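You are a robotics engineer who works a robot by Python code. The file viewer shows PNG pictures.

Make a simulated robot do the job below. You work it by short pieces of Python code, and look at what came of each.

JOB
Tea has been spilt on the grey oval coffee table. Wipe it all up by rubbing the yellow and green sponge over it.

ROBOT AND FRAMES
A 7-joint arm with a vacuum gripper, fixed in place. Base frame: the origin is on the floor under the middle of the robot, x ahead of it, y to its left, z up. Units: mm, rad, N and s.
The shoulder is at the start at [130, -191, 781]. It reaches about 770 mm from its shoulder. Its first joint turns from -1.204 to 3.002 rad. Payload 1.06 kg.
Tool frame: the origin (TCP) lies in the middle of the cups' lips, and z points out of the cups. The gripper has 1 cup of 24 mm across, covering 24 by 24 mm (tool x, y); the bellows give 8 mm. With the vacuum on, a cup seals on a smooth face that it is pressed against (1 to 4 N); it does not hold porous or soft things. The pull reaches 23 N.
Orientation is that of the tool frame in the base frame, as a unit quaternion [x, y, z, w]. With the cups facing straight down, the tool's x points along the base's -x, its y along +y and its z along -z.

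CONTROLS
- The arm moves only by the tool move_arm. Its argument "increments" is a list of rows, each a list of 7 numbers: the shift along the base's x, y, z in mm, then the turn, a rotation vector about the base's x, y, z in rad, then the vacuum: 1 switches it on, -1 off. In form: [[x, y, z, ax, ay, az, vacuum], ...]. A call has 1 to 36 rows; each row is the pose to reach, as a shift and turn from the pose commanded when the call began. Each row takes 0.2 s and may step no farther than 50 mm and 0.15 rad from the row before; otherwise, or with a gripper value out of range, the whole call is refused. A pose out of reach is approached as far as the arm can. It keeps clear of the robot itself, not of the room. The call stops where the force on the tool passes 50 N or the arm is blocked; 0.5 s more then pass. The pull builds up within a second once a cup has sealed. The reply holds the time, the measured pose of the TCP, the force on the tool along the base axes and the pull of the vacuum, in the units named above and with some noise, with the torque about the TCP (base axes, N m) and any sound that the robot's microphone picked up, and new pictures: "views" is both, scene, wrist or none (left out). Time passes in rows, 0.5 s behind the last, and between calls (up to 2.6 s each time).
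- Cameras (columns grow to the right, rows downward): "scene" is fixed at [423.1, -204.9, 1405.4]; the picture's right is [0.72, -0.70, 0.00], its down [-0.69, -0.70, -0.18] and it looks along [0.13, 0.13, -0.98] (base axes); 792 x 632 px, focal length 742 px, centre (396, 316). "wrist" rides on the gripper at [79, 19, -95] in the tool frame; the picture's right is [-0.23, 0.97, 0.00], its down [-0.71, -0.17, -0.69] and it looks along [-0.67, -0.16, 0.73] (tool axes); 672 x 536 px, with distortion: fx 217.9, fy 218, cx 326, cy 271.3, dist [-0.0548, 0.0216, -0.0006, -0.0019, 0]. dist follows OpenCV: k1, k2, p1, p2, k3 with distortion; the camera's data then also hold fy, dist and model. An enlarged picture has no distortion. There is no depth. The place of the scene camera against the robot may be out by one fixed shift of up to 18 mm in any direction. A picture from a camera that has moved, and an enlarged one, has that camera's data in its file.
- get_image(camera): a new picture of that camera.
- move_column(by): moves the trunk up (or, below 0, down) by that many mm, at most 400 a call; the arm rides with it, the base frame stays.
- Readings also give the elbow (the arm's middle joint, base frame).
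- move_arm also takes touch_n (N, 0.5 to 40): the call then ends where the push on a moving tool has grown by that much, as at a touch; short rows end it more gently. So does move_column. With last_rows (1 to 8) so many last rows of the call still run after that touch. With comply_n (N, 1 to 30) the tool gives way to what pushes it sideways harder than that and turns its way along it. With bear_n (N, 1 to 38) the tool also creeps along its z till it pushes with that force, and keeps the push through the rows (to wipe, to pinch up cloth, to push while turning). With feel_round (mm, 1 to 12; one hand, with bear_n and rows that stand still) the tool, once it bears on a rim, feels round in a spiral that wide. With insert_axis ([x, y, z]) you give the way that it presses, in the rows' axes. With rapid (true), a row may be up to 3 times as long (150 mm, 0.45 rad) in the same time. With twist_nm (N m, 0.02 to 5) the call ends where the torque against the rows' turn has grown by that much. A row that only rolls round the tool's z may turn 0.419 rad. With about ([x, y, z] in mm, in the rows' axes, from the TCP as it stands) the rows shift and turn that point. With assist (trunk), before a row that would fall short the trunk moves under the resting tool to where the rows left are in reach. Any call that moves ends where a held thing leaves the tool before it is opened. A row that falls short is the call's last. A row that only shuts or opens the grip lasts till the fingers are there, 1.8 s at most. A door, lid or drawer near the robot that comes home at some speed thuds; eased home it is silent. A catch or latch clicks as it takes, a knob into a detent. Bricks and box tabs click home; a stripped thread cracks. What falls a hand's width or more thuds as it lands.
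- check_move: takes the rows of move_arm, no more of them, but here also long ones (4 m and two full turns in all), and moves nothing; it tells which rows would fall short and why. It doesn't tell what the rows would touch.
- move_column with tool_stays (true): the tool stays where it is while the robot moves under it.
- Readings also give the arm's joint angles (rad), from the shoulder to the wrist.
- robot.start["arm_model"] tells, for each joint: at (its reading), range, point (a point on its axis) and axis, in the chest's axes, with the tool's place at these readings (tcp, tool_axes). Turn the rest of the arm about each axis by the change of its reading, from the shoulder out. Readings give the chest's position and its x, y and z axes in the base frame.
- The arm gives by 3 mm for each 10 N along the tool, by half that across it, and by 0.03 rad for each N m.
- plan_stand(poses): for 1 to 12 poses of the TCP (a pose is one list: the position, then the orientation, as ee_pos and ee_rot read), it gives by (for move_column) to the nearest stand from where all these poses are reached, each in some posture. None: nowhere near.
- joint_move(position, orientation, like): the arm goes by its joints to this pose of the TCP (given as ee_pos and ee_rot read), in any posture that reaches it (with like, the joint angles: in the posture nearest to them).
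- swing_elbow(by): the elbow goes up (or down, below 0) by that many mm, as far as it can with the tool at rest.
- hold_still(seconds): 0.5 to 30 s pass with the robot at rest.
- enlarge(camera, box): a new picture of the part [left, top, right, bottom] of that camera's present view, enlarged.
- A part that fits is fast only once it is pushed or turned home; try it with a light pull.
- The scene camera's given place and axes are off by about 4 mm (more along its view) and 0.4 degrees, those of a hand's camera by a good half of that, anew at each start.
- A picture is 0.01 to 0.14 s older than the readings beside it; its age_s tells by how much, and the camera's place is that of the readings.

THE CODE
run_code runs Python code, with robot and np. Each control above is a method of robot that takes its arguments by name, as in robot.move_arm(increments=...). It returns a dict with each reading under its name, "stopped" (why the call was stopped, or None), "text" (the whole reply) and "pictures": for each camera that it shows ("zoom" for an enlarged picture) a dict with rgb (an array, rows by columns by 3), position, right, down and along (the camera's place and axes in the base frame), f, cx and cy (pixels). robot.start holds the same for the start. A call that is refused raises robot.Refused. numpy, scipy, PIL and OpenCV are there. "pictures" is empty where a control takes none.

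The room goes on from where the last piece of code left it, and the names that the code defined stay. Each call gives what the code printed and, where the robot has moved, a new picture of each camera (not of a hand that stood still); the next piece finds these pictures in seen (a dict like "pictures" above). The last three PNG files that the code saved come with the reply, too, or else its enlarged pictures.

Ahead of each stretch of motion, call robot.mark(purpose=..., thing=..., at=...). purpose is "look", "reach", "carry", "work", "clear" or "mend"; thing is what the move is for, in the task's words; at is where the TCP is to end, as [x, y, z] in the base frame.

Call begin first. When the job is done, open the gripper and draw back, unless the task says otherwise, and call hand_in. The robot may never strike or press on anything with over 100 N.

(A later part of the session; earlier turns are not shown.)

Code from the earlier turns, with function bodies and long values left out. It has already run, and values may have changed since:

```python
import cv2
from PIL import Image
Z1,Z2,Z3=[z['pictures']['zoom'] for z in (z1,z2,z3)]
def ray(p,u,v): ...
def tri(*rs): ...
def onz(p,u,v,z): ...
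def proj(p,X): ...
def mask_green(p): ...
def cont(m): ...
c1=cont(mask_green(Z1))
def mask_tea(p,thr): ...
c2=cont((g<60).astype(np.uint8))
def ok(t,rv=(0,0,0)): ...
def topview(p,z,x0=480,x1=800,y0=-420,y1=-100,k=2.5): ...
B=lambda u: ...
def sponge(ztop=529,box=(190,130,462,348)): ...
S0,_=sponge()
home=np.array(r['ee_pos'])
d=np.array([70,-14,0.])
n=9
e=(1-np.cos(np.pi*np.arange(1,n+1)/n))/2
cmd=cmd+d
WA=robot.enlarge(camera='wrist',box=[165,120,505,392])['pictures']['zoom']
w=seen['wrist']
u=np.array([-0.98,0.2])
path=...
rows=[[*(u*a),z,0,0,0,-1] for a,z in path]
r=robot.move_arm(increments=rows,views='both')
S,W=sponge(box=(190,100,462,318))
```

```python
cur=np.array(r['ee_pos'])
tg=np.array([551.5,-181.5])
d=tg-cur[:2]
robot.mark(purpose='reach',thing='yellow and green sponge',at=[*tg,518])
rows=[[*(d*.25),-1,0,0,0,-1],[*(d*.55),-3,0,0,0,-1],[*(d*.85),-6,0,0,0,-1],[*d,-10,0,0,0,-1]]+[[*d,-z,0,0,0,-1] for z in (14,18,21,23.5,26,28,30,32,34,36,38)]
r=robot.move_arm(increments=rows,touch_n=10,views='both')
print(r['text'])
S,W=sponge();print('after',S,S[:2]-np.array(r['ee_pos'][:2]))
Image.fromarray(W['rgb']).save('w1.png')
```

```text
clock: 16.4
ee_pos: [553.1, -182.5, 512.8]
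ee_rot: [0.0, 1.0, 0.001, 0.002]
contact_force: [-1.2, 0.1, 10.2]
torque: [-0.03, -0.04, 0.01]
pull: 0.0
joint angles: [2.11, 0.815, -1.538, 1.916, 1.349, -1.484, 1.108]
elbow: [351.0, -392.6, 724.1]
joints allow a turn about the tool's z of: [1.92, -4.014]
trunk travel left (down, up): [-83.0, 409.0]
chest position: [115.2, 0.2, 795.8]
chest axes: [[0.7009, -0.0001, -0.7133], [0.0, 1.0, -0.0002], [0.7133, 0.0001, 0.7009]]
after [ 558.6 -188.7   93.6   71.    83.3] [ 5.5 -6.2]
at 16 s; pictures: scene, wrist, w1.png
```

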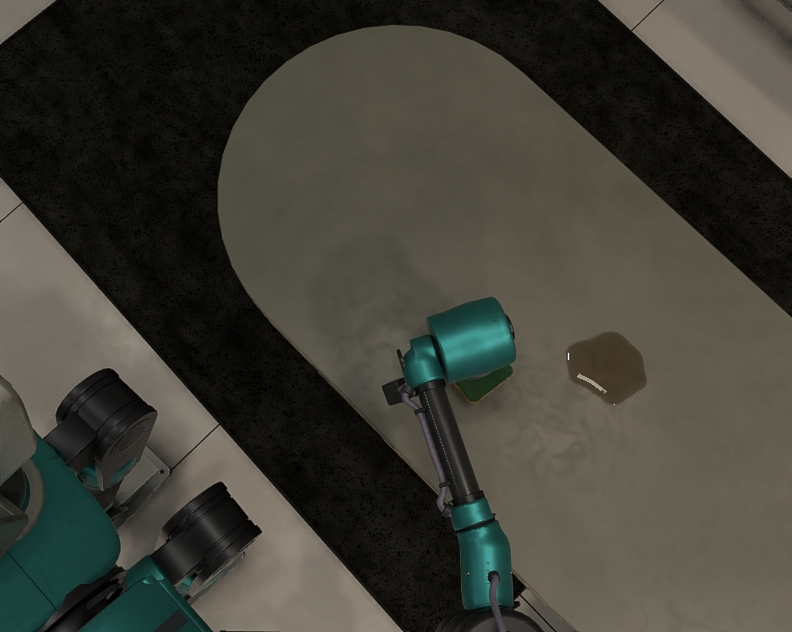

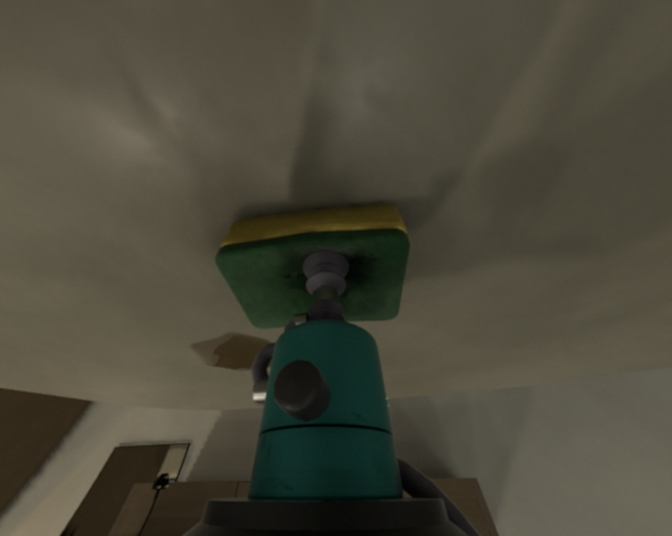

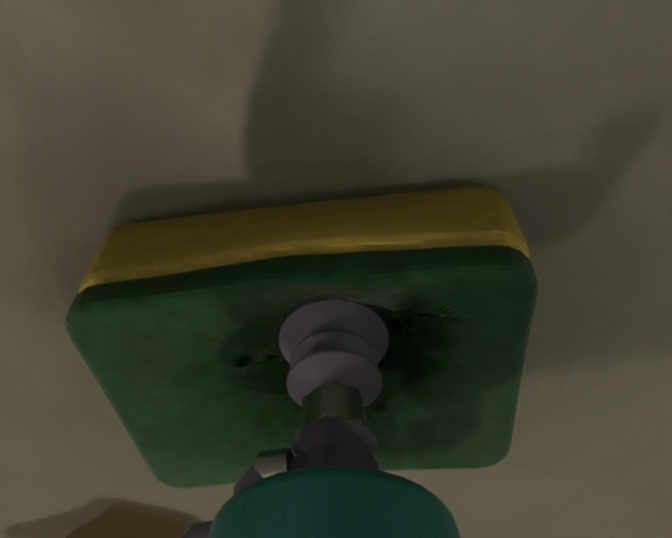

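```python
cur=np.array(r['ee_pos'])
d=np.array([12,-17,0.])
robot.mark(purpose='carry',thing='yellow and green sponge',at=list(cur+d))
n=6;e=(1-np.cos(np.pi*np.arange(1,n+1)/n))/2
r=robot.move_arm(increments=[[*(d*a),0,0,0,-1] for a in e],views='both')
print(r['text'])
S,W=sponge();print('after',S,S[:2]-np.array(r['ee_pos'][:2]))
Image.fromarray(W['rgb']).save('w1.png')
```

```text
clock: 17.8
ee_pos: [562.8, -196.3, 511.8]
ee_rot: [-0.001, 1.0, 0.0, 0.003]
contact_force: [-3.2, 4.5, 9.4]
torque: [0.03, -0.01, 0.0]
pull: 0.1
joint angles: [2.11, 0.822, -1.531, 1.862, 1.36, -1.477, 1.042]
elbow: [350.9, -393.2, 725.1]
joints allow a turn about the tool's z of: [1.92, -4.014]
trunk travel left (down, up): [-83.0, 409.0]
chest position: [115.1, 0.4, 795.8]
chest axes: [[0.701, -0.0003, -0.7132], [0.0, 1.0, -0.0004], [0.7132, 0.0003, 0.701]]
after [ 563.5 -194.3   97.8   64.7   77.6] [0.7 2. ]
at 18 s; pictures: scene, wrist, w1.png
```

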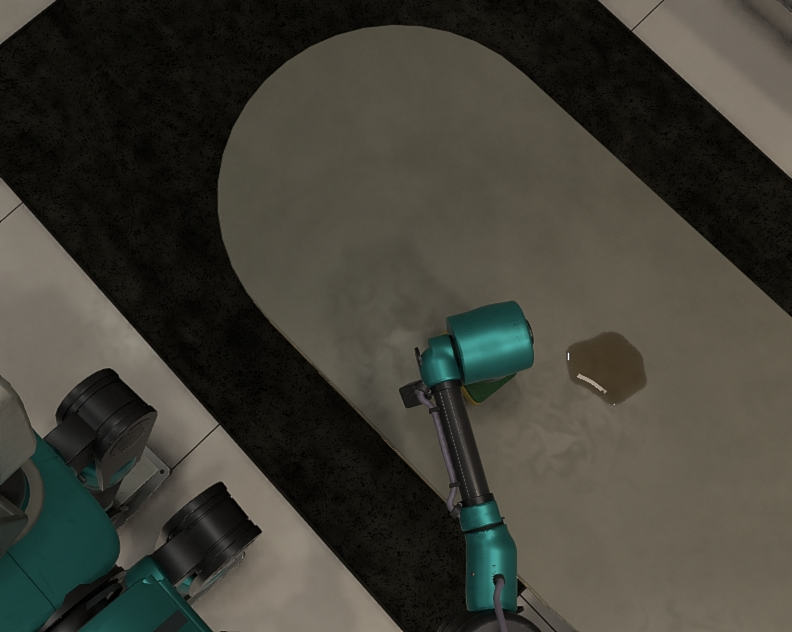

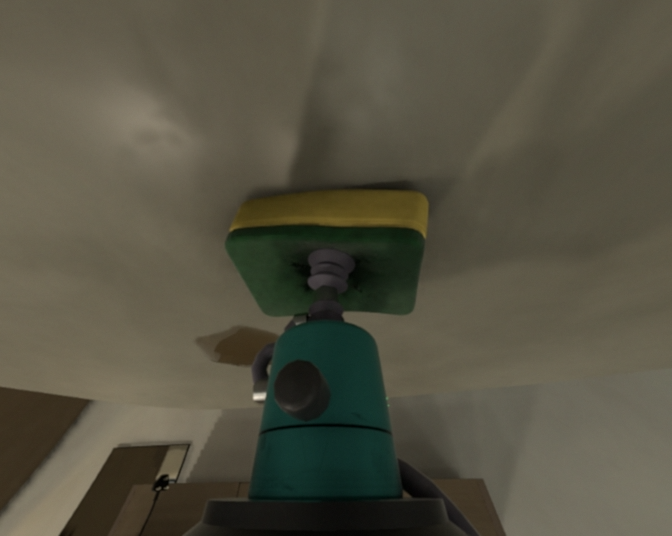

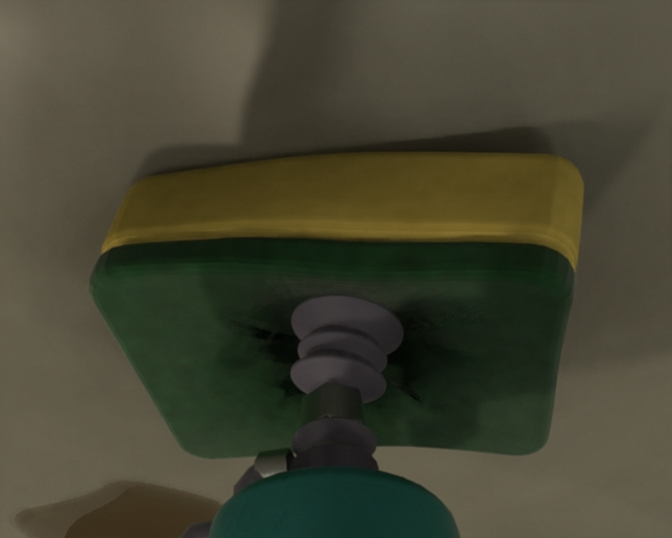

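```python
for uv in ((138,180),(250,162),(350,152),(565,156)): print(onz(W,*uv,498).round(1))
Wp=dict(W);Wp['position']=W['position']-np.array([9.7,-13.8,-1])
for uv in ((118,225),(250,210),(350,198),(495,188)): print('prev',onz(Wp,*uv,498).round(1))
ZA=robot.enlarge(camera='scene',box=[410,295,530,415])['pictures']['zoom']
a=np.clip(ZA['rgb']*1.5,0,255).astype(np.uint8).copy()
cv2.polylines(a,[c1.astype(np.int32)],True,(255,0,0),1)
Image.fromarray(a).save('sc.png')
WB=robot.enlarge(camera='wrist',box=[215,165,440,345])['pictures']['zoom']
Image.fromarray(np.clip(WB['rgb']*2.0,0,255).astype(np.uint8)).save('w1.png')
```

```text
[ 525.4 -233.1  498. ]
[ 527.3 -207.6  498. ]
[ 530.2 -186.1  498. ]
[ 541.8 -141.4  498. ]
prev [ 525.2 -229.9  498. ]
prev [ 528.9 -198.   498. ]
prev [ 531.4 -174.7  498. ]
prev [ 536.6 -142.2  498. ]
at 18 s; pictures: sc.png, w1.png
```

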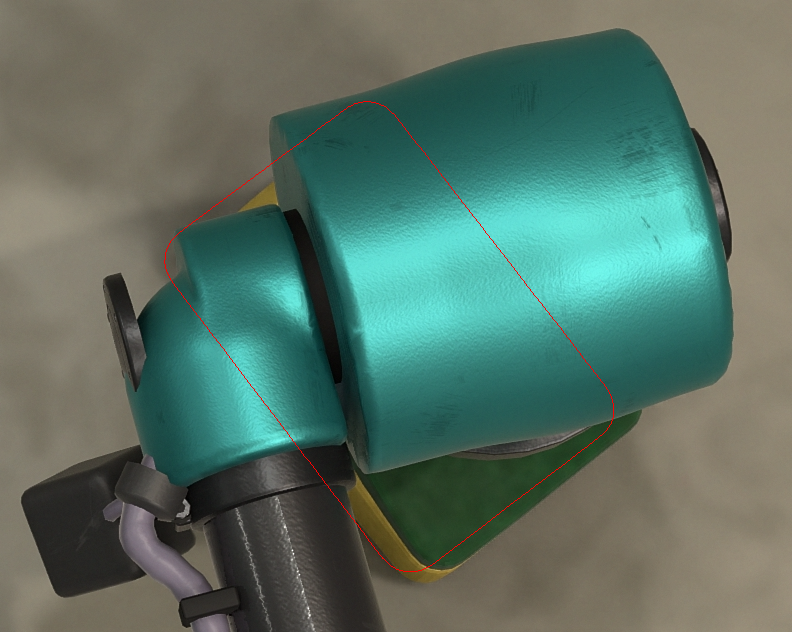

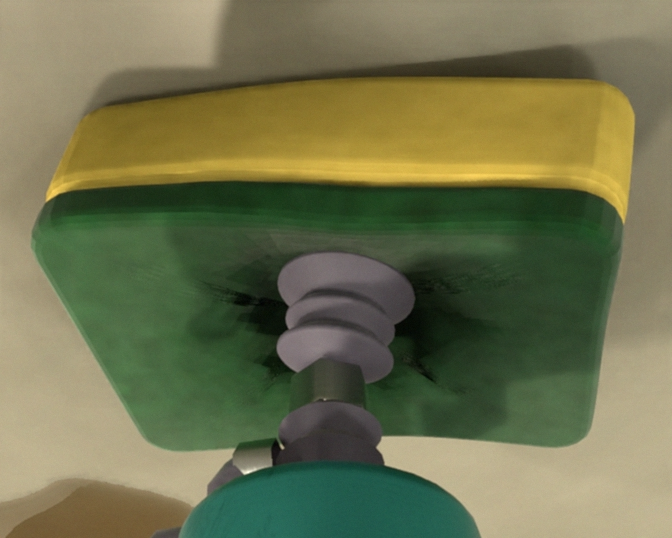

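```python
def look():
    global W,S
    S,W=sponge();print('sponge',S,S[:2]-np.array(r['ee_pos'][:2]))
    Image.fromarray(np.clip(W['rgb']*1.8,0,255).astype(np.uint8)).save('w1.png')
def ease(n): return (1-np.cos(np.pi*np.arange(1,n+1)/n))/2
cur=np.array(r['ee_pos'])
d=np.array([5,-16,0.])
robot.mark(purpose='carry',thing='yellow and green sponge',at=list(cur+d))
r=robot.move_arm(increments=[[*(d*a),0,0,0,-1] for a in ease(6)],views='both')
print(r['text'])
look()
```

```text
clock: 19.3
ee_pos: [568.3, -213.0, 513.7]
ee_rot: [-0.001, 1.0, 0.001, 0.003]
contact_force: [-2.8, 5.3, 10.4]
torque: [0.0, 0.0, 0.02]
pull: 0.1
joint angles: [2.108, 0.845, -1.522, 1.834, 1.367, -1.471, 0.991]
elbow: [343.9, -397.0, 726.9]
joints allow a turn about the tool's z of: [2.094, -4.014]
trunk travel left (down, up): [-83.0, 409.0]
chest position: [115.1, 0.5, 795.8]
chest axes: [[0.7009, -0.0004, -0.7132], [0.0, 1.0, -0.0005], [0.7132, 0.0004, 0.7009]]
sponge [ 569.6 -207.6  101.1   64.7   74.9] [1.3 5.4]
at 19 s; pictures: scene, wrist, w1.png
```

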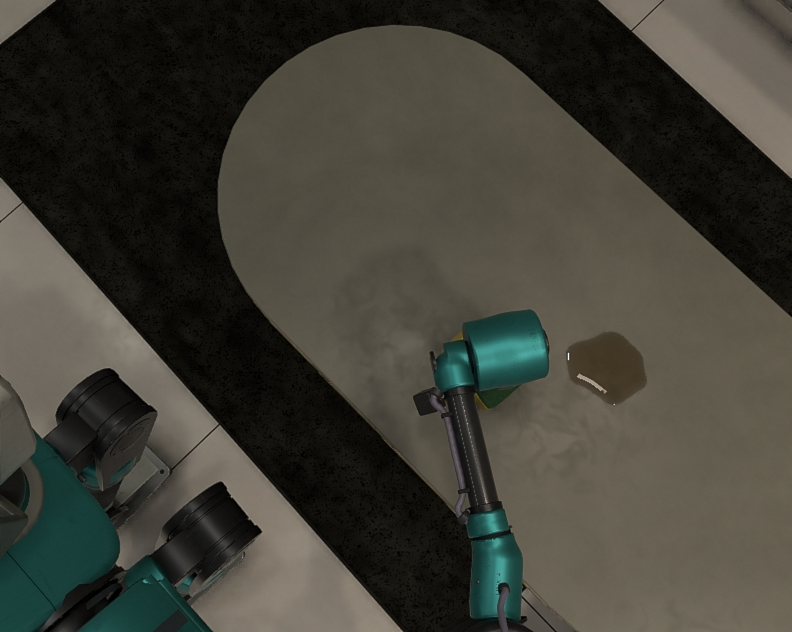

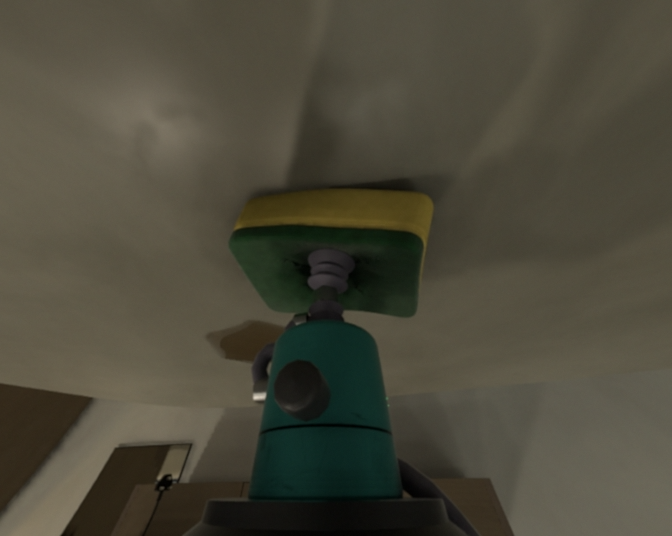

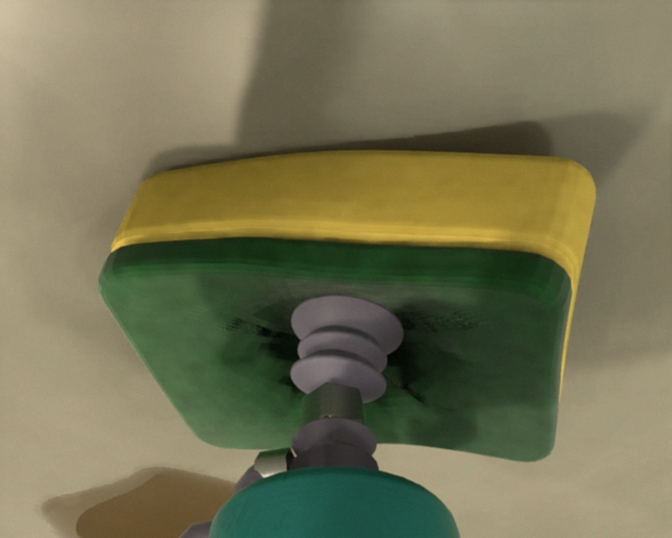

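```python
cur=np.array(r['ee_pos'])
d=np.array([26,-30,-1.5])
robot.mark(purpose='carry',thing='yellow and green sponge',at=list(cur+d))
c=np.array([8,-18,-1.])
rows=[[*(2*a*(1-a)*c+a*a*d),0,0,0.45*a,-1] for a in ease(9)]
r=robot.move_arm(increments=rows,views='both')
print(r['text'])
look()
```

```text
clock: 21.4
ee_pos: [595.0, -243.1, 511.8]
ee_rot: [-0.223, 0.975, 0.001, 0.005]
contact_force: [-6.0, 5.0, 13.6]
torque: [-0.04, 0.02, -0.03]
pull: 0.1
joint angles: [2.149, 0.838, -1.552, 1.693, 1.403, -1.442, 0.412]
elbow: [347.9, -396.1, 731.7]
joints allow a turn about the tool's z of: [2.618, -3.316]
trunk travel left (down, up): [-83.0, 409.0]
chest position: [115.2, 0.9, 796.1]
chest axes: [[0.7007, -0.0004, -0.7135], [0.0, 1.0, -0.0006], [0.7135, 0.0004, 0.7007]]
sponge [ 586.6 -237.3  112.5   50.2   81. ] [-8.4  5.8]
at 21 s; pictures: scene, wrist, w1.png
```

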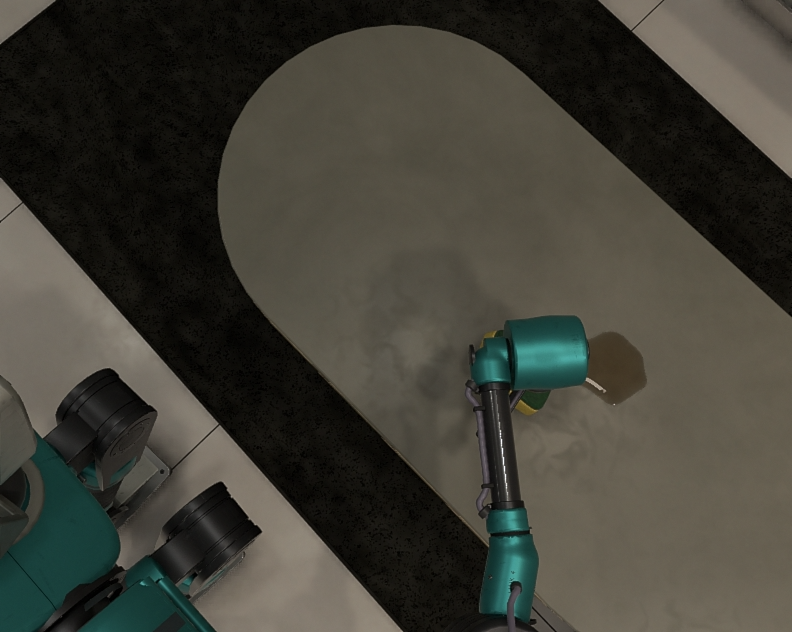

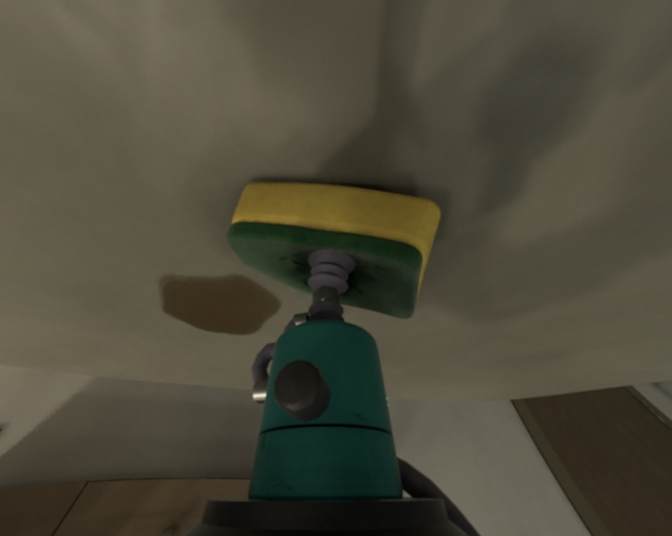

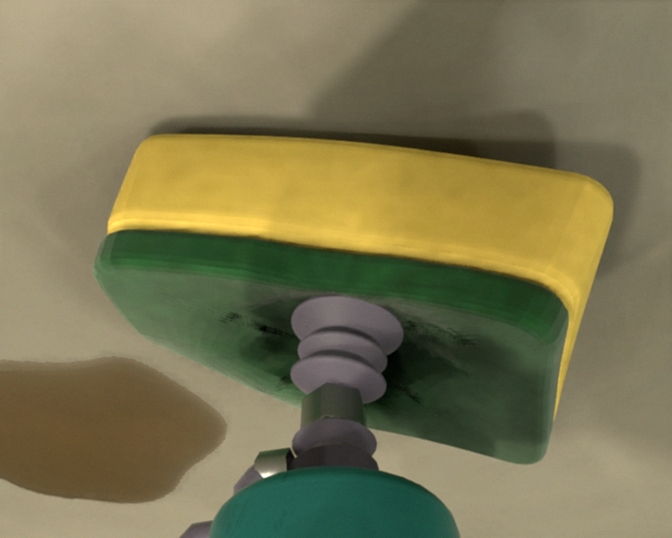

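```python
ZA=robot.enlarge(camera='scene',box=[450,310,580,430])['pictures']['zoom']
Image.fromarray(np.clip(ZA['rgb']*1.6,0,255).astype(np.uint8)).save('sc.png')
for z in (498,503,508,513): print(z,onz(W,150,137,z).round(1),onz(W,598,180,z).round(1))
```

```text
498 [ 566.4 -290.4  498. ] [ 554.9 -193.4  498. ]
503 [ 564.1 -289.1  503. ] [ 553.1 -196.5  503. ]
508 [ 561.7 -287.8  508. ] [ 551.3 -199.6  508. ]
513 [ 559.4 -286.5  513. ] [ 549.5 -202.7  513. ]
at 21 s; pictures: sc.png
```

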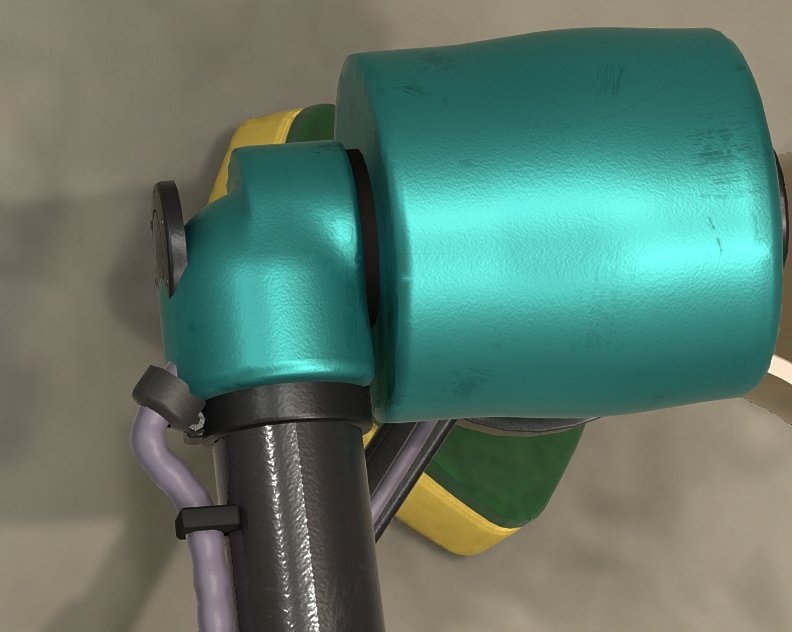

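```python
cur=np.array(r['ee_pos'])
d=np.array([17,-25,5.])
robot.mark(purpose='carry',thing='yellow and green sponge',at=list(cur+d))
c=np.array([2,-12,3.])
rows=[[*(2*a*(1-a)*c+a*a*d),0,0,0.62*a**0.8,-1] for a in ease(9)]
r=robot.move_arm(increments=rows,views='both')
print(r['text'])
look()
```

```text
clock: 23.4
ee_pos: [611.7, -268.1, 518.6]
ee_rot: [-0.509, 0.861, 0.0, 0.004]
contact_force: [-3.7, 2.4, 14.2]
torque: [0.01, 0.11, -0.05]
pull: 0.2
joint angles: [2.178, 0.831, -1.566, 1.581, 1.442, -1.433, -0.307]
elbow: [350.5, -396.9, 739.0]
joints allow a turn about the tool's z of: [3.316, -2.618]
trunk travel left (down, up): [-83.0, 409.0]
chest position: [114.4, 0.9, 797.2]
chest axes: [[0.7011, -0.0003, -0.7131], [0.0, 1.0, -0.0005], [0.7131, 0.0003, 0.7011]]
sponge [ 601.6 -253.6  129.3   31.4   87.3] [-10.1  14.5]
at 23 s; pictures: scene, wrist, w1.png
```

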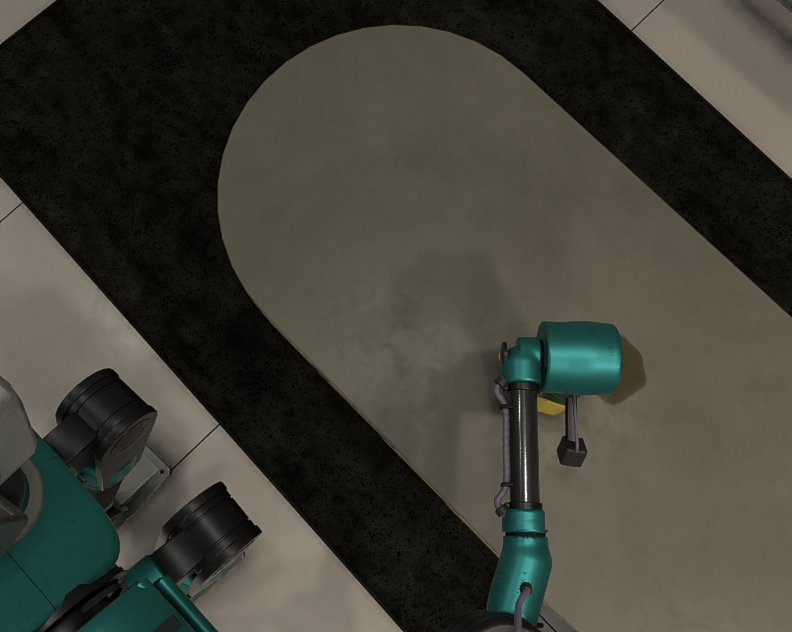

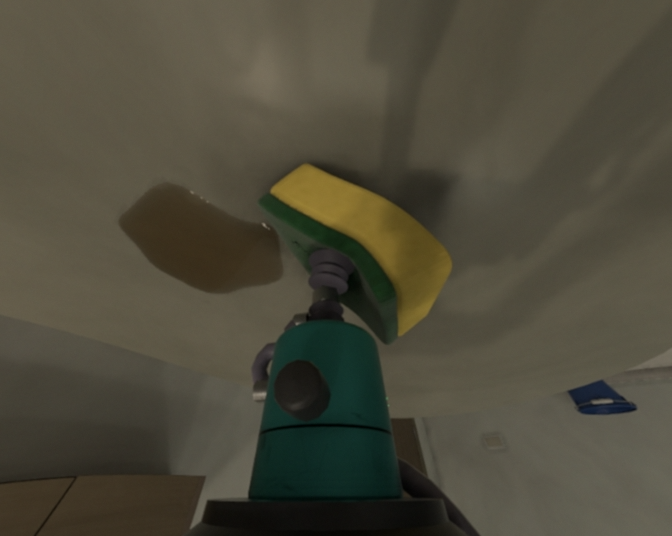

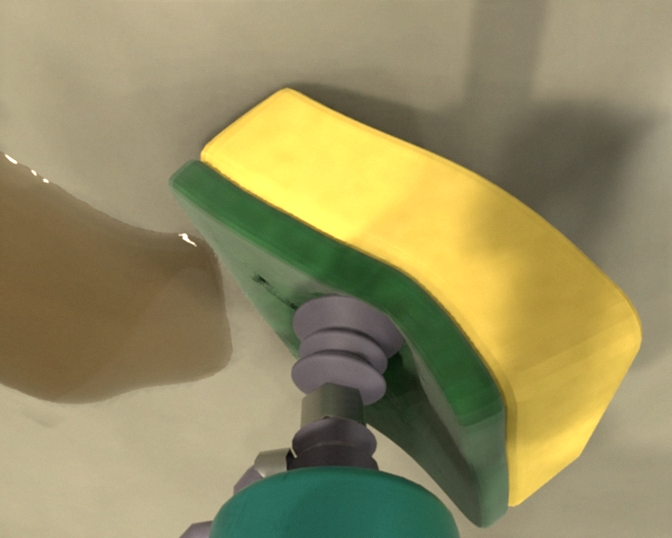

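```python
ZA=robot.enlarge(camera='scene',box=[470,310,610,440])['pictures']['zoom']
Image.fromarray(np.clip(ZA['rgb']*1.6,0,255).astype(np.uint8)).save('sc.png')
for z in (498,508,518,528): print(z,onz(W,288,90,z).round(1),onz(W,640,335,z).round(1))
for z in (528,538,548): print('top',z,onz(W,172,180,z).round(1),onz(W,470,420,z).round(1),onz(W,485,525,z-15).round(1))
```

```text
498 [ 586.5 -309.4  498. ] [ 559.  -192.9  498. ]
508 [ 583.8 -311.1  508. ] [ 558.7 -204.8  508. ]
518 [ 581.1 -312.8  518. ] [ 558.4 -216.7  518. ]
528 [ 578.4 -314.4  528. ] [ 558.1 -228.7  528. ]
top 528 [ 603.2 -317.8  528. ] [ 601.  -228.4  528. ] [ 639.7 -151.8  513. ]
top 538 [ 597.5 -319.1  538. ] [ 595.6 -240.4  538. ] [ 631.2 -169.7  523. ]
top 548 [ 591.8 -320.4  548. ] [ 590.2 -252.3  548. ] [ 622.7 -187.6  533. ]
at 26 s; pictures: sc.png
```

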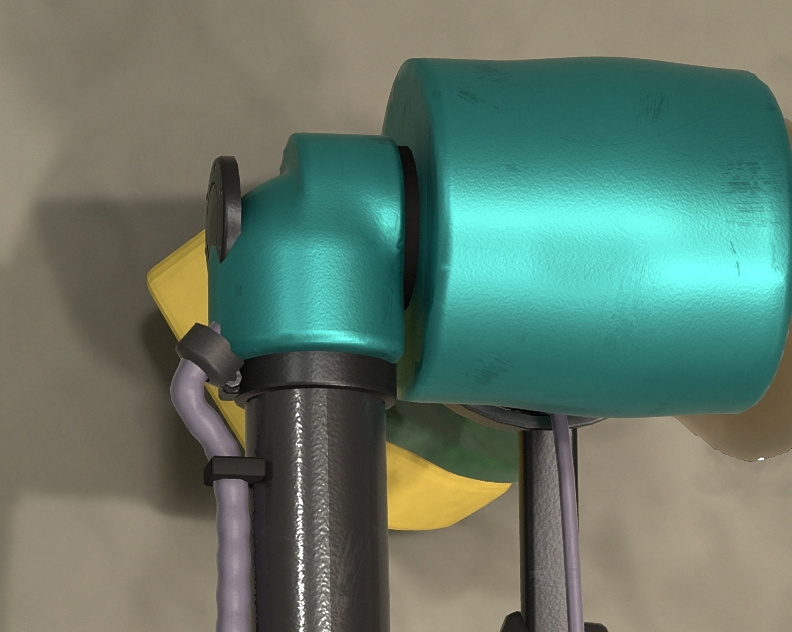

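```python
cur=np.array(r['ee_pos'])
path=[(-1.5,0,0),(-5,0,0),(-10,0.5,0.5),(-15,1,2),(-19,2,4),(-22,2.5,7),(-24.5,3,10.5),(-26.5,3,14),(-29,3.5,18),(-33,5,21),(-36.5,7,22.5),(-38,8,23)]
rows=[[*p,0,0,0,-1] for p in path]
robot.mark(purpose='mend',thing='yellow and green sponge',at=list(cur+path[-1]))
r=robot.move_arm(increments=rows,views='both')
print(r['text'])
def look(box=(176,110,476,350)):
    global W,S
    S,W=sponge(530,box);print('sponge',S,S[:2]-np.array(r['ee_pos'][:2]))
    Image.fromarray(np.clip(W['rgb']*1.6,0,255).astype(np.uint8)).save('w1.png')
look()
```

```text
clock: 28.4
ee_pos: [574.0, -261.2, 534.8]
ee_rot: [-0.509, 0.861, 0.0, 0.003]
contact_force: [0.1, -0.4, -0.4]
torque: [0.0, -0.02, -0.01]
pull: 0.1
joint angles: [2.183, 0.939, -1.545, 1.808, 1.436, -1.477, -0.19]
elbow: [331.7, -419.4, 746.0]
joints allow a turn about the tool's z of: [3.142, -2.793]
trunk travel left (down, up): [-83.0, 409.0]
chest position: [116.0, -0.5, 796.4]
chest axes: [[0.7003, 0.0, -0.7138], [0.0, 1.0, 0.0], [0.7138, 0.0, 0.7003]]
sponge [ 556.8 -260.8   65.9   94.    59.2] [-17.2   0.4]
at 28 s; pictures: scene, wrist, w1.png
```

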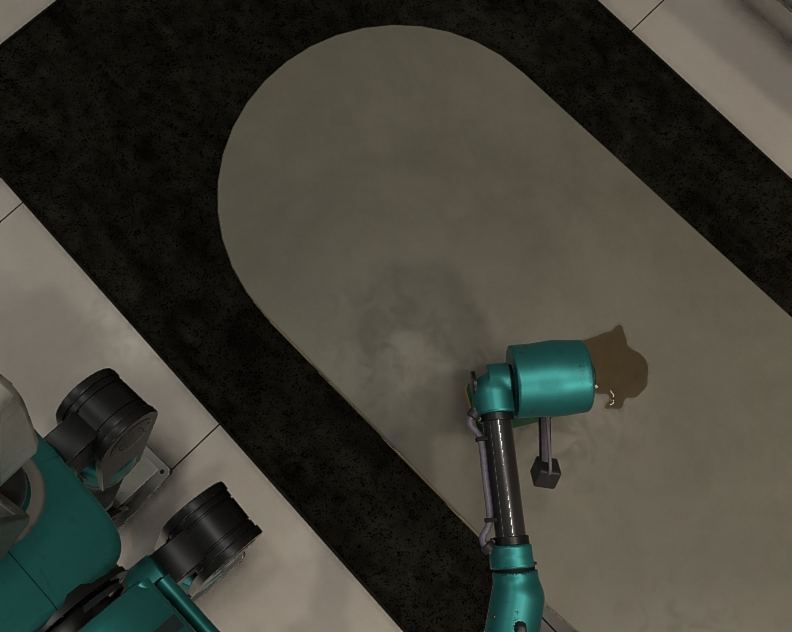

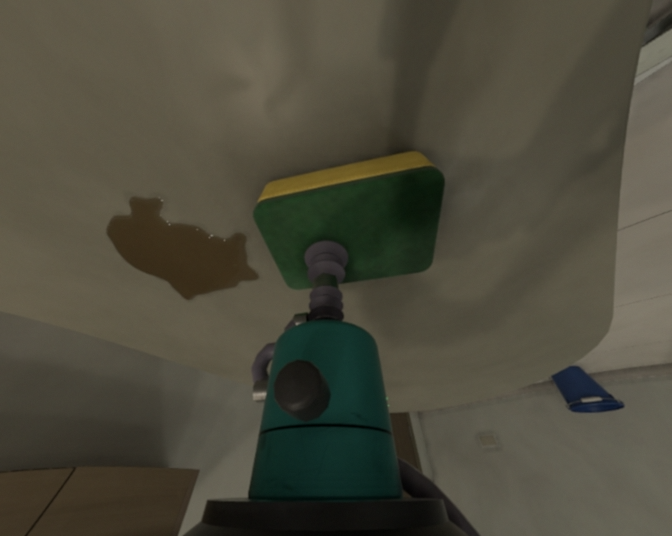

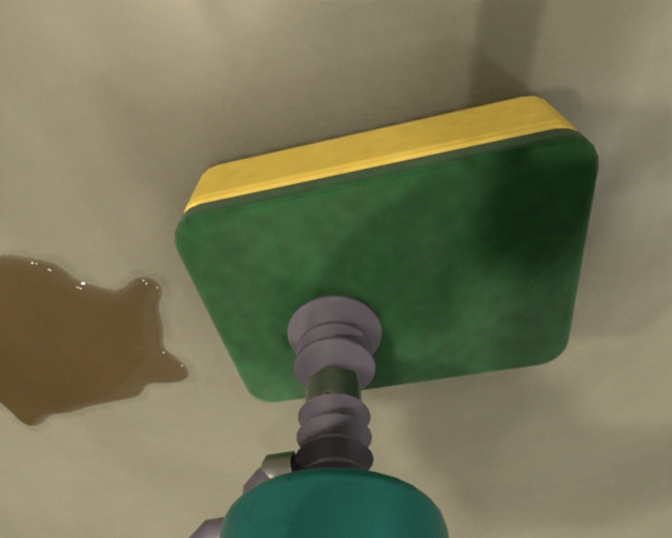

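```python
ZA=robot.enlarge(camera='scene',box=[520,290,700,440])['pictures']['zoom']
WA=robot.enlarge(camera='wrist',box=[80,165,290,333])['pictures']['zoom']
ims=[]
for p in (ZA,WA):
    tv,f=topview(p,498,580,780,-410,-210,2.5)
    P=np.array([f(*onz(Z2,u,v,498)[:2]) for u,v in c2])
    cv2.polylines(tv,[P.astype(np.int32)],True,(255,0,0),1)
    for x in range(600,780,50): cv2.line(tv,f(x,-210),f(x,-410),(200,200,200),1);cv2.putText(tv,str(x),f(x,-212),0,.5,(255,255,255))
    for y in range(-400,-210,50): cv2.line(tv,f(580,y),f(780,y),(200,200,200),1);cv2.putText(tv,str(y),f(772,y),0,.5,(255,255,255))
    ims.append(tv)
Image.fromarray(np.hstack(ims)).save('cmp.png')
Image.fromarray(np.clip(ZA['rgb']*1.6,0,255).astype(np.uint8)).save('sc.png')
```

```text
at 28 s; pictures: cmp.png, sc.png
```

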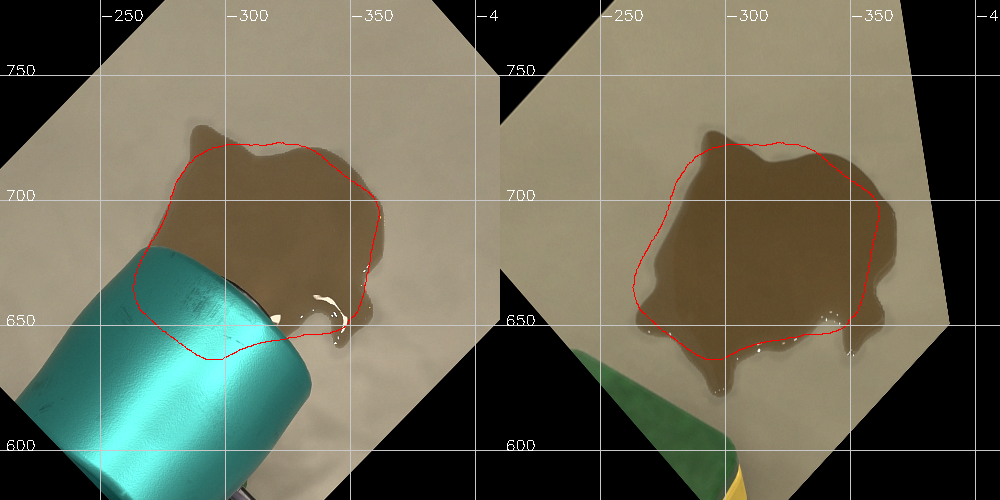

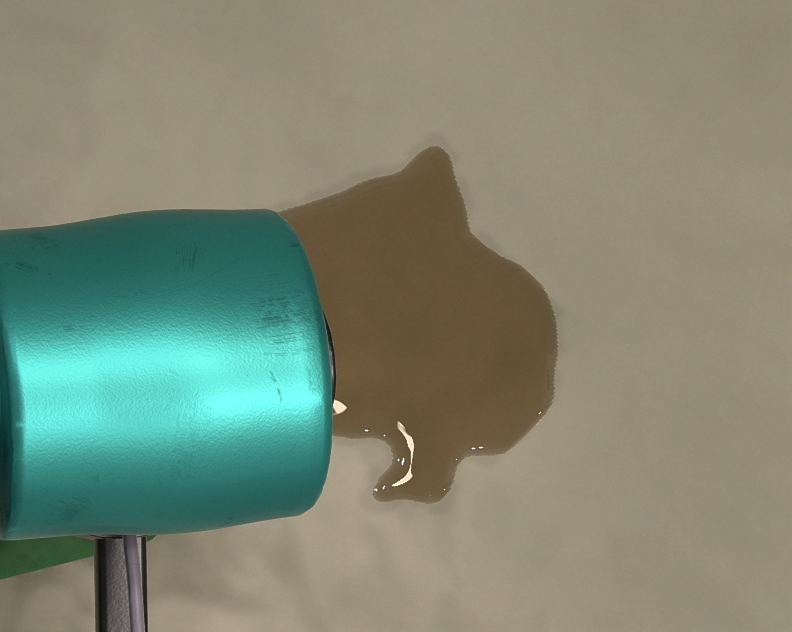

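```python
cur=np.array(r['ee_pos'])
ax=np.array([np.cos(np.radians(-31)),np.sin(np.radians(-31))])
tg=S[:2]-17*ax; d=tg-cur[:2]
robot.mark(purpose='reach',thing='yellow and green sponge',at=[*tg,522])
rows=[[*(d*a),z,0,0,0,-1] for a,z in ((.12,2),(.4,4),(.7,4),(.92,2),(1,-1),(1,-4),(1,-7),(1,-9.5),(1,-12),(1,-14),(1,-16),(1,-18))]
r=robot.move_arm(increments=rows,touch_n=5,views='none')
print(r['text']);look()
cur=np.array(r['ee_pos'])
if r['contact_force'][2]>3:
    d=np.array([*(45*np.array([np.cos(np.radians(-27)),np.sin(np.radians(-27))])),-0.5])
    robot.mark(purpose='carry',thing='yellow and green sponge',at=list(cur+d))
    r=robot.move_arm(increments=[[*(d*a),0,0,0,-1] for a in ease(8)],views='both')
    print(r['text']);look((140,120,440,360))
```

```text
clock: 31.9
ee_pos: [542.4, -252.9, 522.7]
ee_rot: [-0.507, 0.862, 0.0, 0.002]
contact_force: [0.6, -0.6, 4.0]
torque: [0.0, -0.01, 0.0]
pull: 0.0
joint angles: [2.175, 1.002, -1.588, 1.958, 1.403, -1.442, -0.096]
elbow: [313.8, -430.0, 743.8]
joints allow a turn about the tool's z of: [3.142, -2.793]
trunk travel left (down, up): [-82.0, 410.0]
chest position: [116.0, -0.1, 794.1]
chest axes: [[0.6996, -0.0001, -0.7146], [0.0, 1.0, -0.0001], [0.7146, 0.0001, 0.6996]]
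stopped in row 12: the force on the tool changed by as much as was asked; the commanded pose now lies on the row's line, as far along as the tool got
sponge [ 556.  -260.4   66.1   93.6   60.3] [13.6 -7.5]
clock: 33.8
ee_pos: [581.5, -272.0, 521.3]
ee_rot: [-0.508, 0.861, 0.0, 0.001]
contact_force: [-3.2, 0.9, 4.5]
torque: [-0.02, -0.02, -0.02]
pull: 0.0
joint angles: [2.178, 0.932, -1.564, 1.751, 1.433, -1.447, -0.239]
elbow: [328.3, -417.7, 742.0]
joints allow a turn about the tool's z of: [3.142, -2.618]
trunk travel left (down, up): [-82.0, 410.0]
chest position: [115.9, -0.0, 794.1]
chest axes: [[0.6997, -0.0001, -0.7145], [0.0, 1.0, -0.0002], [0.7145, 0.0001, 0.6997]]
sponge [ 588.8 -275.4   69.5   92.6   59.1] [ 7.3 -3.4]
at 34 s; pictures: scene, wrist, w1.png
```

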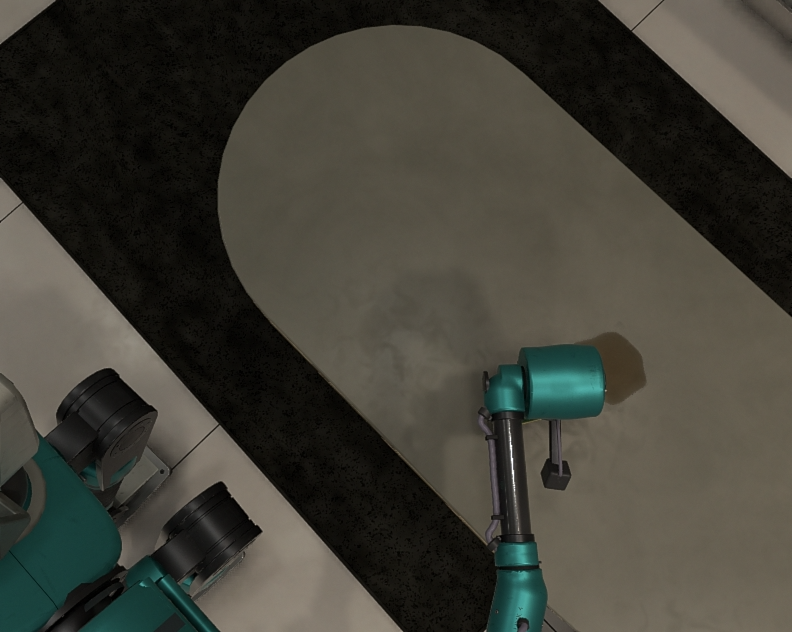

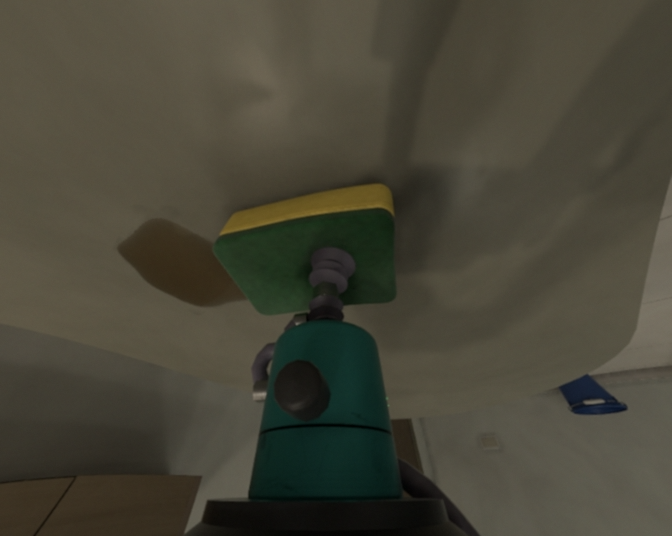

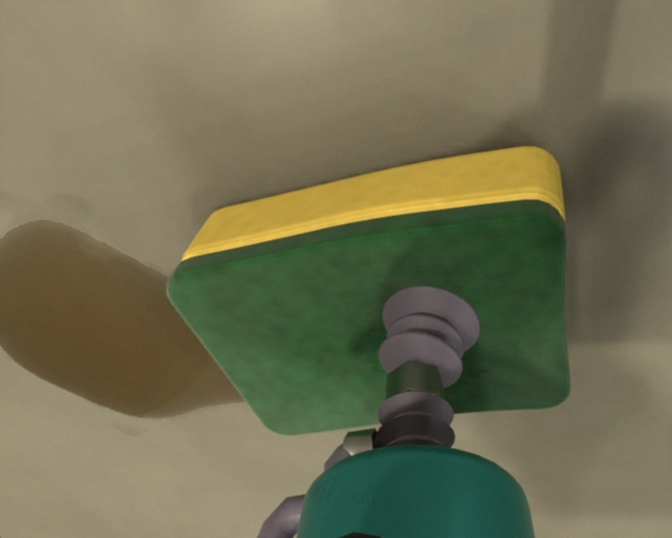

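```python
def trap(L,v,ramp=2):
    n=max(int(np.ceil(L/(v*0.2)))+ramp,3)
    w=np.minimum(np.minimum(np.arange(1,n+1),np.arange(n,0,-1))/(ramp+1),1)
    return np.cumsum(w)/w.sum()
cur=np.array(r['ee_pos'])
d=np.array([640,-298,521.3])-cur; d[2]=0
robot.mark(purpose='work',thing='spilt tea, with the sponge',at=list(cur+d))
r=robot.move_arm(increments=[[*(d*a),0,0,0,-1] for a in trap(np.linalg.norm(d),30)],views='both')
print(r['text']);look((140,120,440,360))
```

```text
clock: 36.6
ee_pos: [640.3, -297.9, 523.7]
ee_rot: [-0.508, 0.861, 0.0, 0.001]
contact_force: [-1.5, 1.3, 4.4]
torque: [0.0, 0.0, 0.01]
pull: 0.0
joint angles: [2.187, 0.775, -1.532, 1.372, 1.463, -1.457, -0.466]
elbow: [361.5, -381.7, 737.5]
joints allow a turn about the tool's z of: [3.491, -2.443]
trunk travel left (down, up): [-82.0, 410.0]
chest position: [115.9, -0.0, 794.1]
chest axes: [[0.6996, -0.0002, -0.7145], [0.0, 1.0, -0.0002], [0.7145, 0.0001, 0.6996]]
sponge [ 647.2 -304.4   67.3   91.6   59.1] [ 6.9 -6.5]
at 37 s; pictures: scene, wrist, w1.png
```

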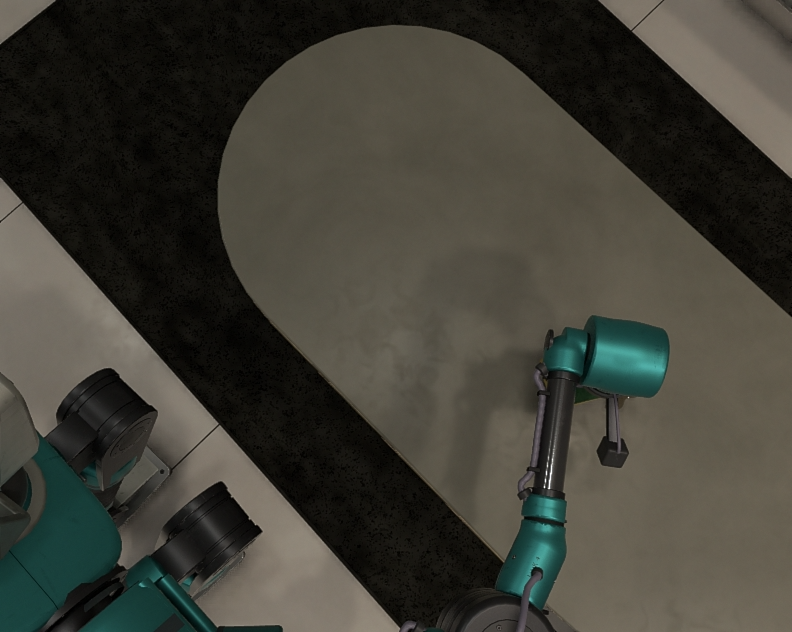

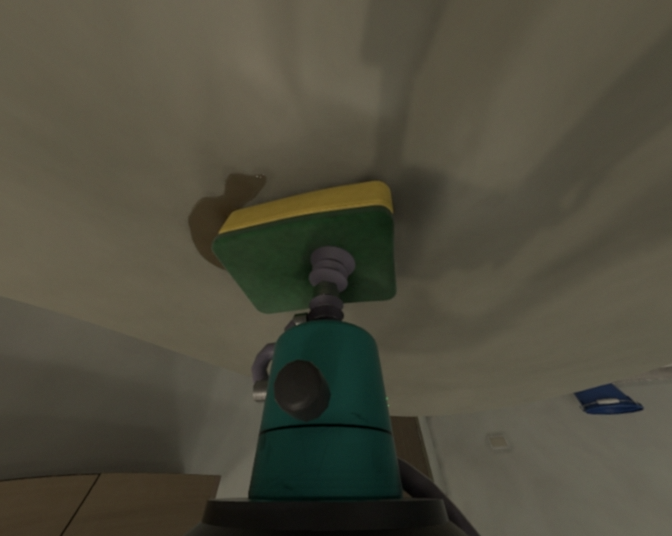

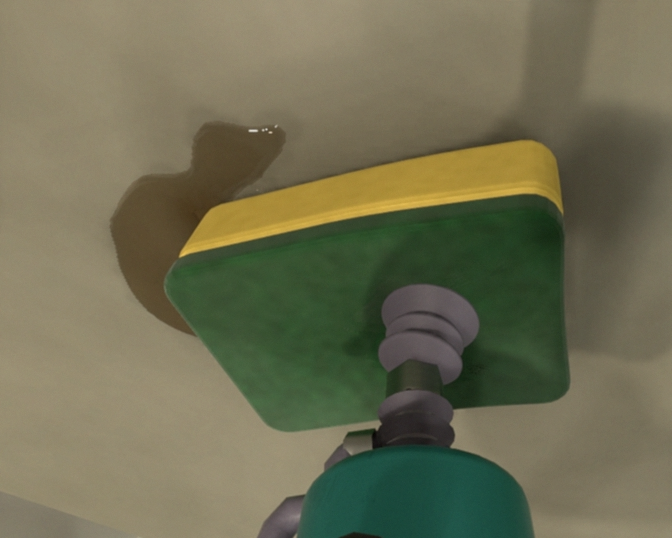

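```python
cur=np.array(r['ee_pos'])
d=np.array([31,-46,-0.7]);c=np.array([8,-26,-0.5])
robot.mark(purpose='work',thing='spilt tea, with the sponge',at=list(cur+d))
r=robot.move_arm(increments=[[*(2*a*(1-a)*c+a*a*d),0,0,0,-1] for a in trap(np.linalg.norm(d),30)],views='both')
print(r['text']);look((140,120,440,360))
```

```text
clock: 39.3
ee_pos: [671.3, -342.9, 522.6]
ee_rot: [-0.508, 0.861, 0.0, 0.002]
contact_force: [-1.4, 2.5, 4.3]
torque: [0.01, 0.0, 0.04]
pull: 0.1
joint angles: [2.204, 0.668, -1.536, 1.014, 1.497, -1.443, -0.717]
elbow: [380.8, -355.7, 739.8]
joints allow a turn about the tool's z of: [3.665, -2.269]
trunk travel left (down, up): [-82.0, 410.0]
chest position: [116.7, 0.6, 796.3]
chest axes: [[0.7002, -0.0002, -0.714], [0.0, 1.0, -0.0003], [0.714, 0.0002, 0.7002]]
sponge [ 681.9 -342.9   74.3   92.2   56.6] [10.6  0. ]
at 39 s; pictures: scene, wrist, w1.png
```

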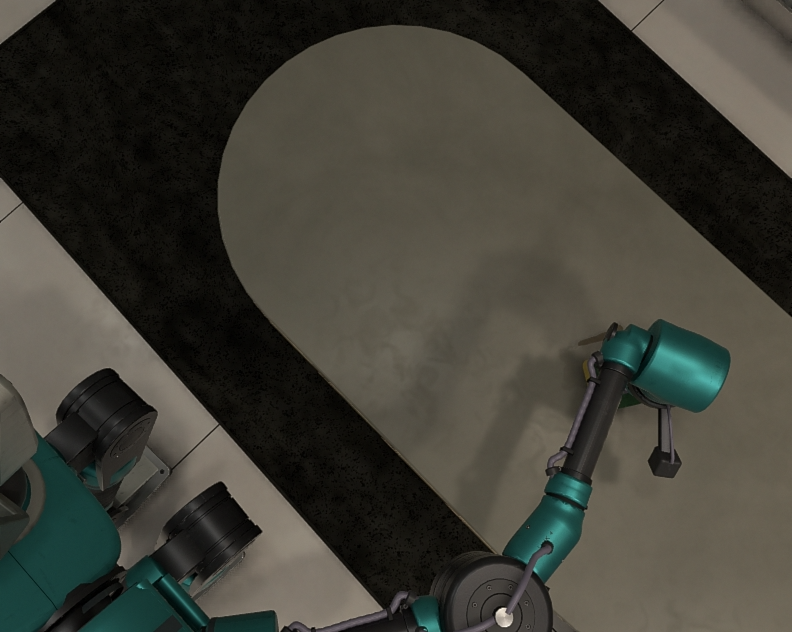

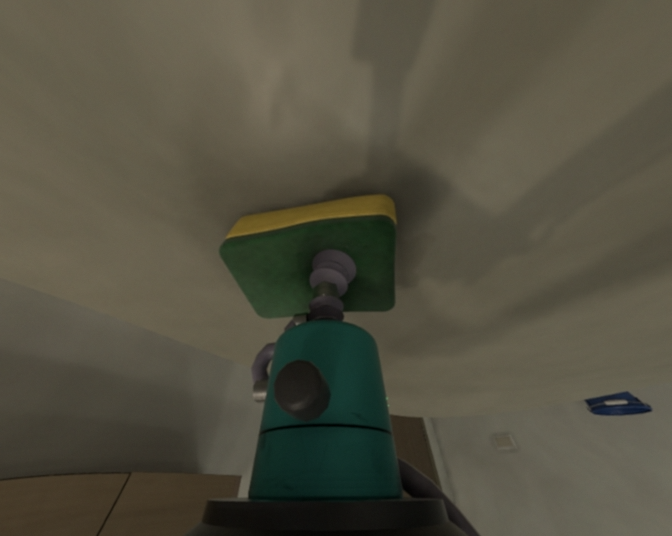

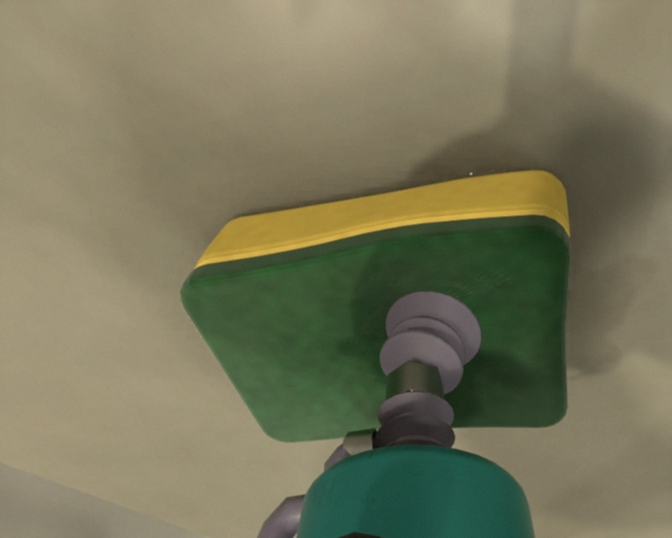

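```python
def survey(wbox=(130,100,520,412)):
    global ZA,WA
    ZA=robot.enlarge(camera='scene',box=[510,280,710,440])['pictures']['zoom']
    WA=robot.enlarge(camera='wrist',box=list(wbox))['pictures']['zoom']
    ims=[]
    for p in (ZA,WA):
        tv,f=topview(p,498,580,780,-410,-210,3)
        P=np.array([f(*onz(Z2,u,v,498)[:2]) for u,v in c2])
        for q_ in P[::25]: cv2.circle(tv,tuple(int(a) for a in q_),1,(255,0,0),-1)
        for x in range(600,780,50): cv2.line(tv,f(x,-210),f(x,-218),(200,200,200),1);cv2.putText(tv,str(x),f(x,-212),0,.5,(255,255,255))
        for y in range(-400,-210,50): cv2.line(tv,f(772,y),f(780,y),(200,200,200),1);cv2.putText(tv,str(y),f(772,y),0,.5,(255,255,255))
        ims.append(tv)
    Image.fromarray(np.hstack(ims)).save('cmp.png')
    Image.fromarray(np.clip(ZA['rgb']*1.6,0,255).astype(np.uint8)).save('sc.png')
print(onz(W,471,174,498))
survey()
WB=robot.enlarge(camera='wrist',box=[310,160,430,256])['pictures']['zoom']
Image.fromarray(np.clip(WB['rgb']*2.0,0,255).astype(np.uint8)).save('w1.png')
```

```text
[ 642.89102926 -355.07745808  498.        ]
at 39 s; pictures: cmp.png, sc.png, w1.png
```

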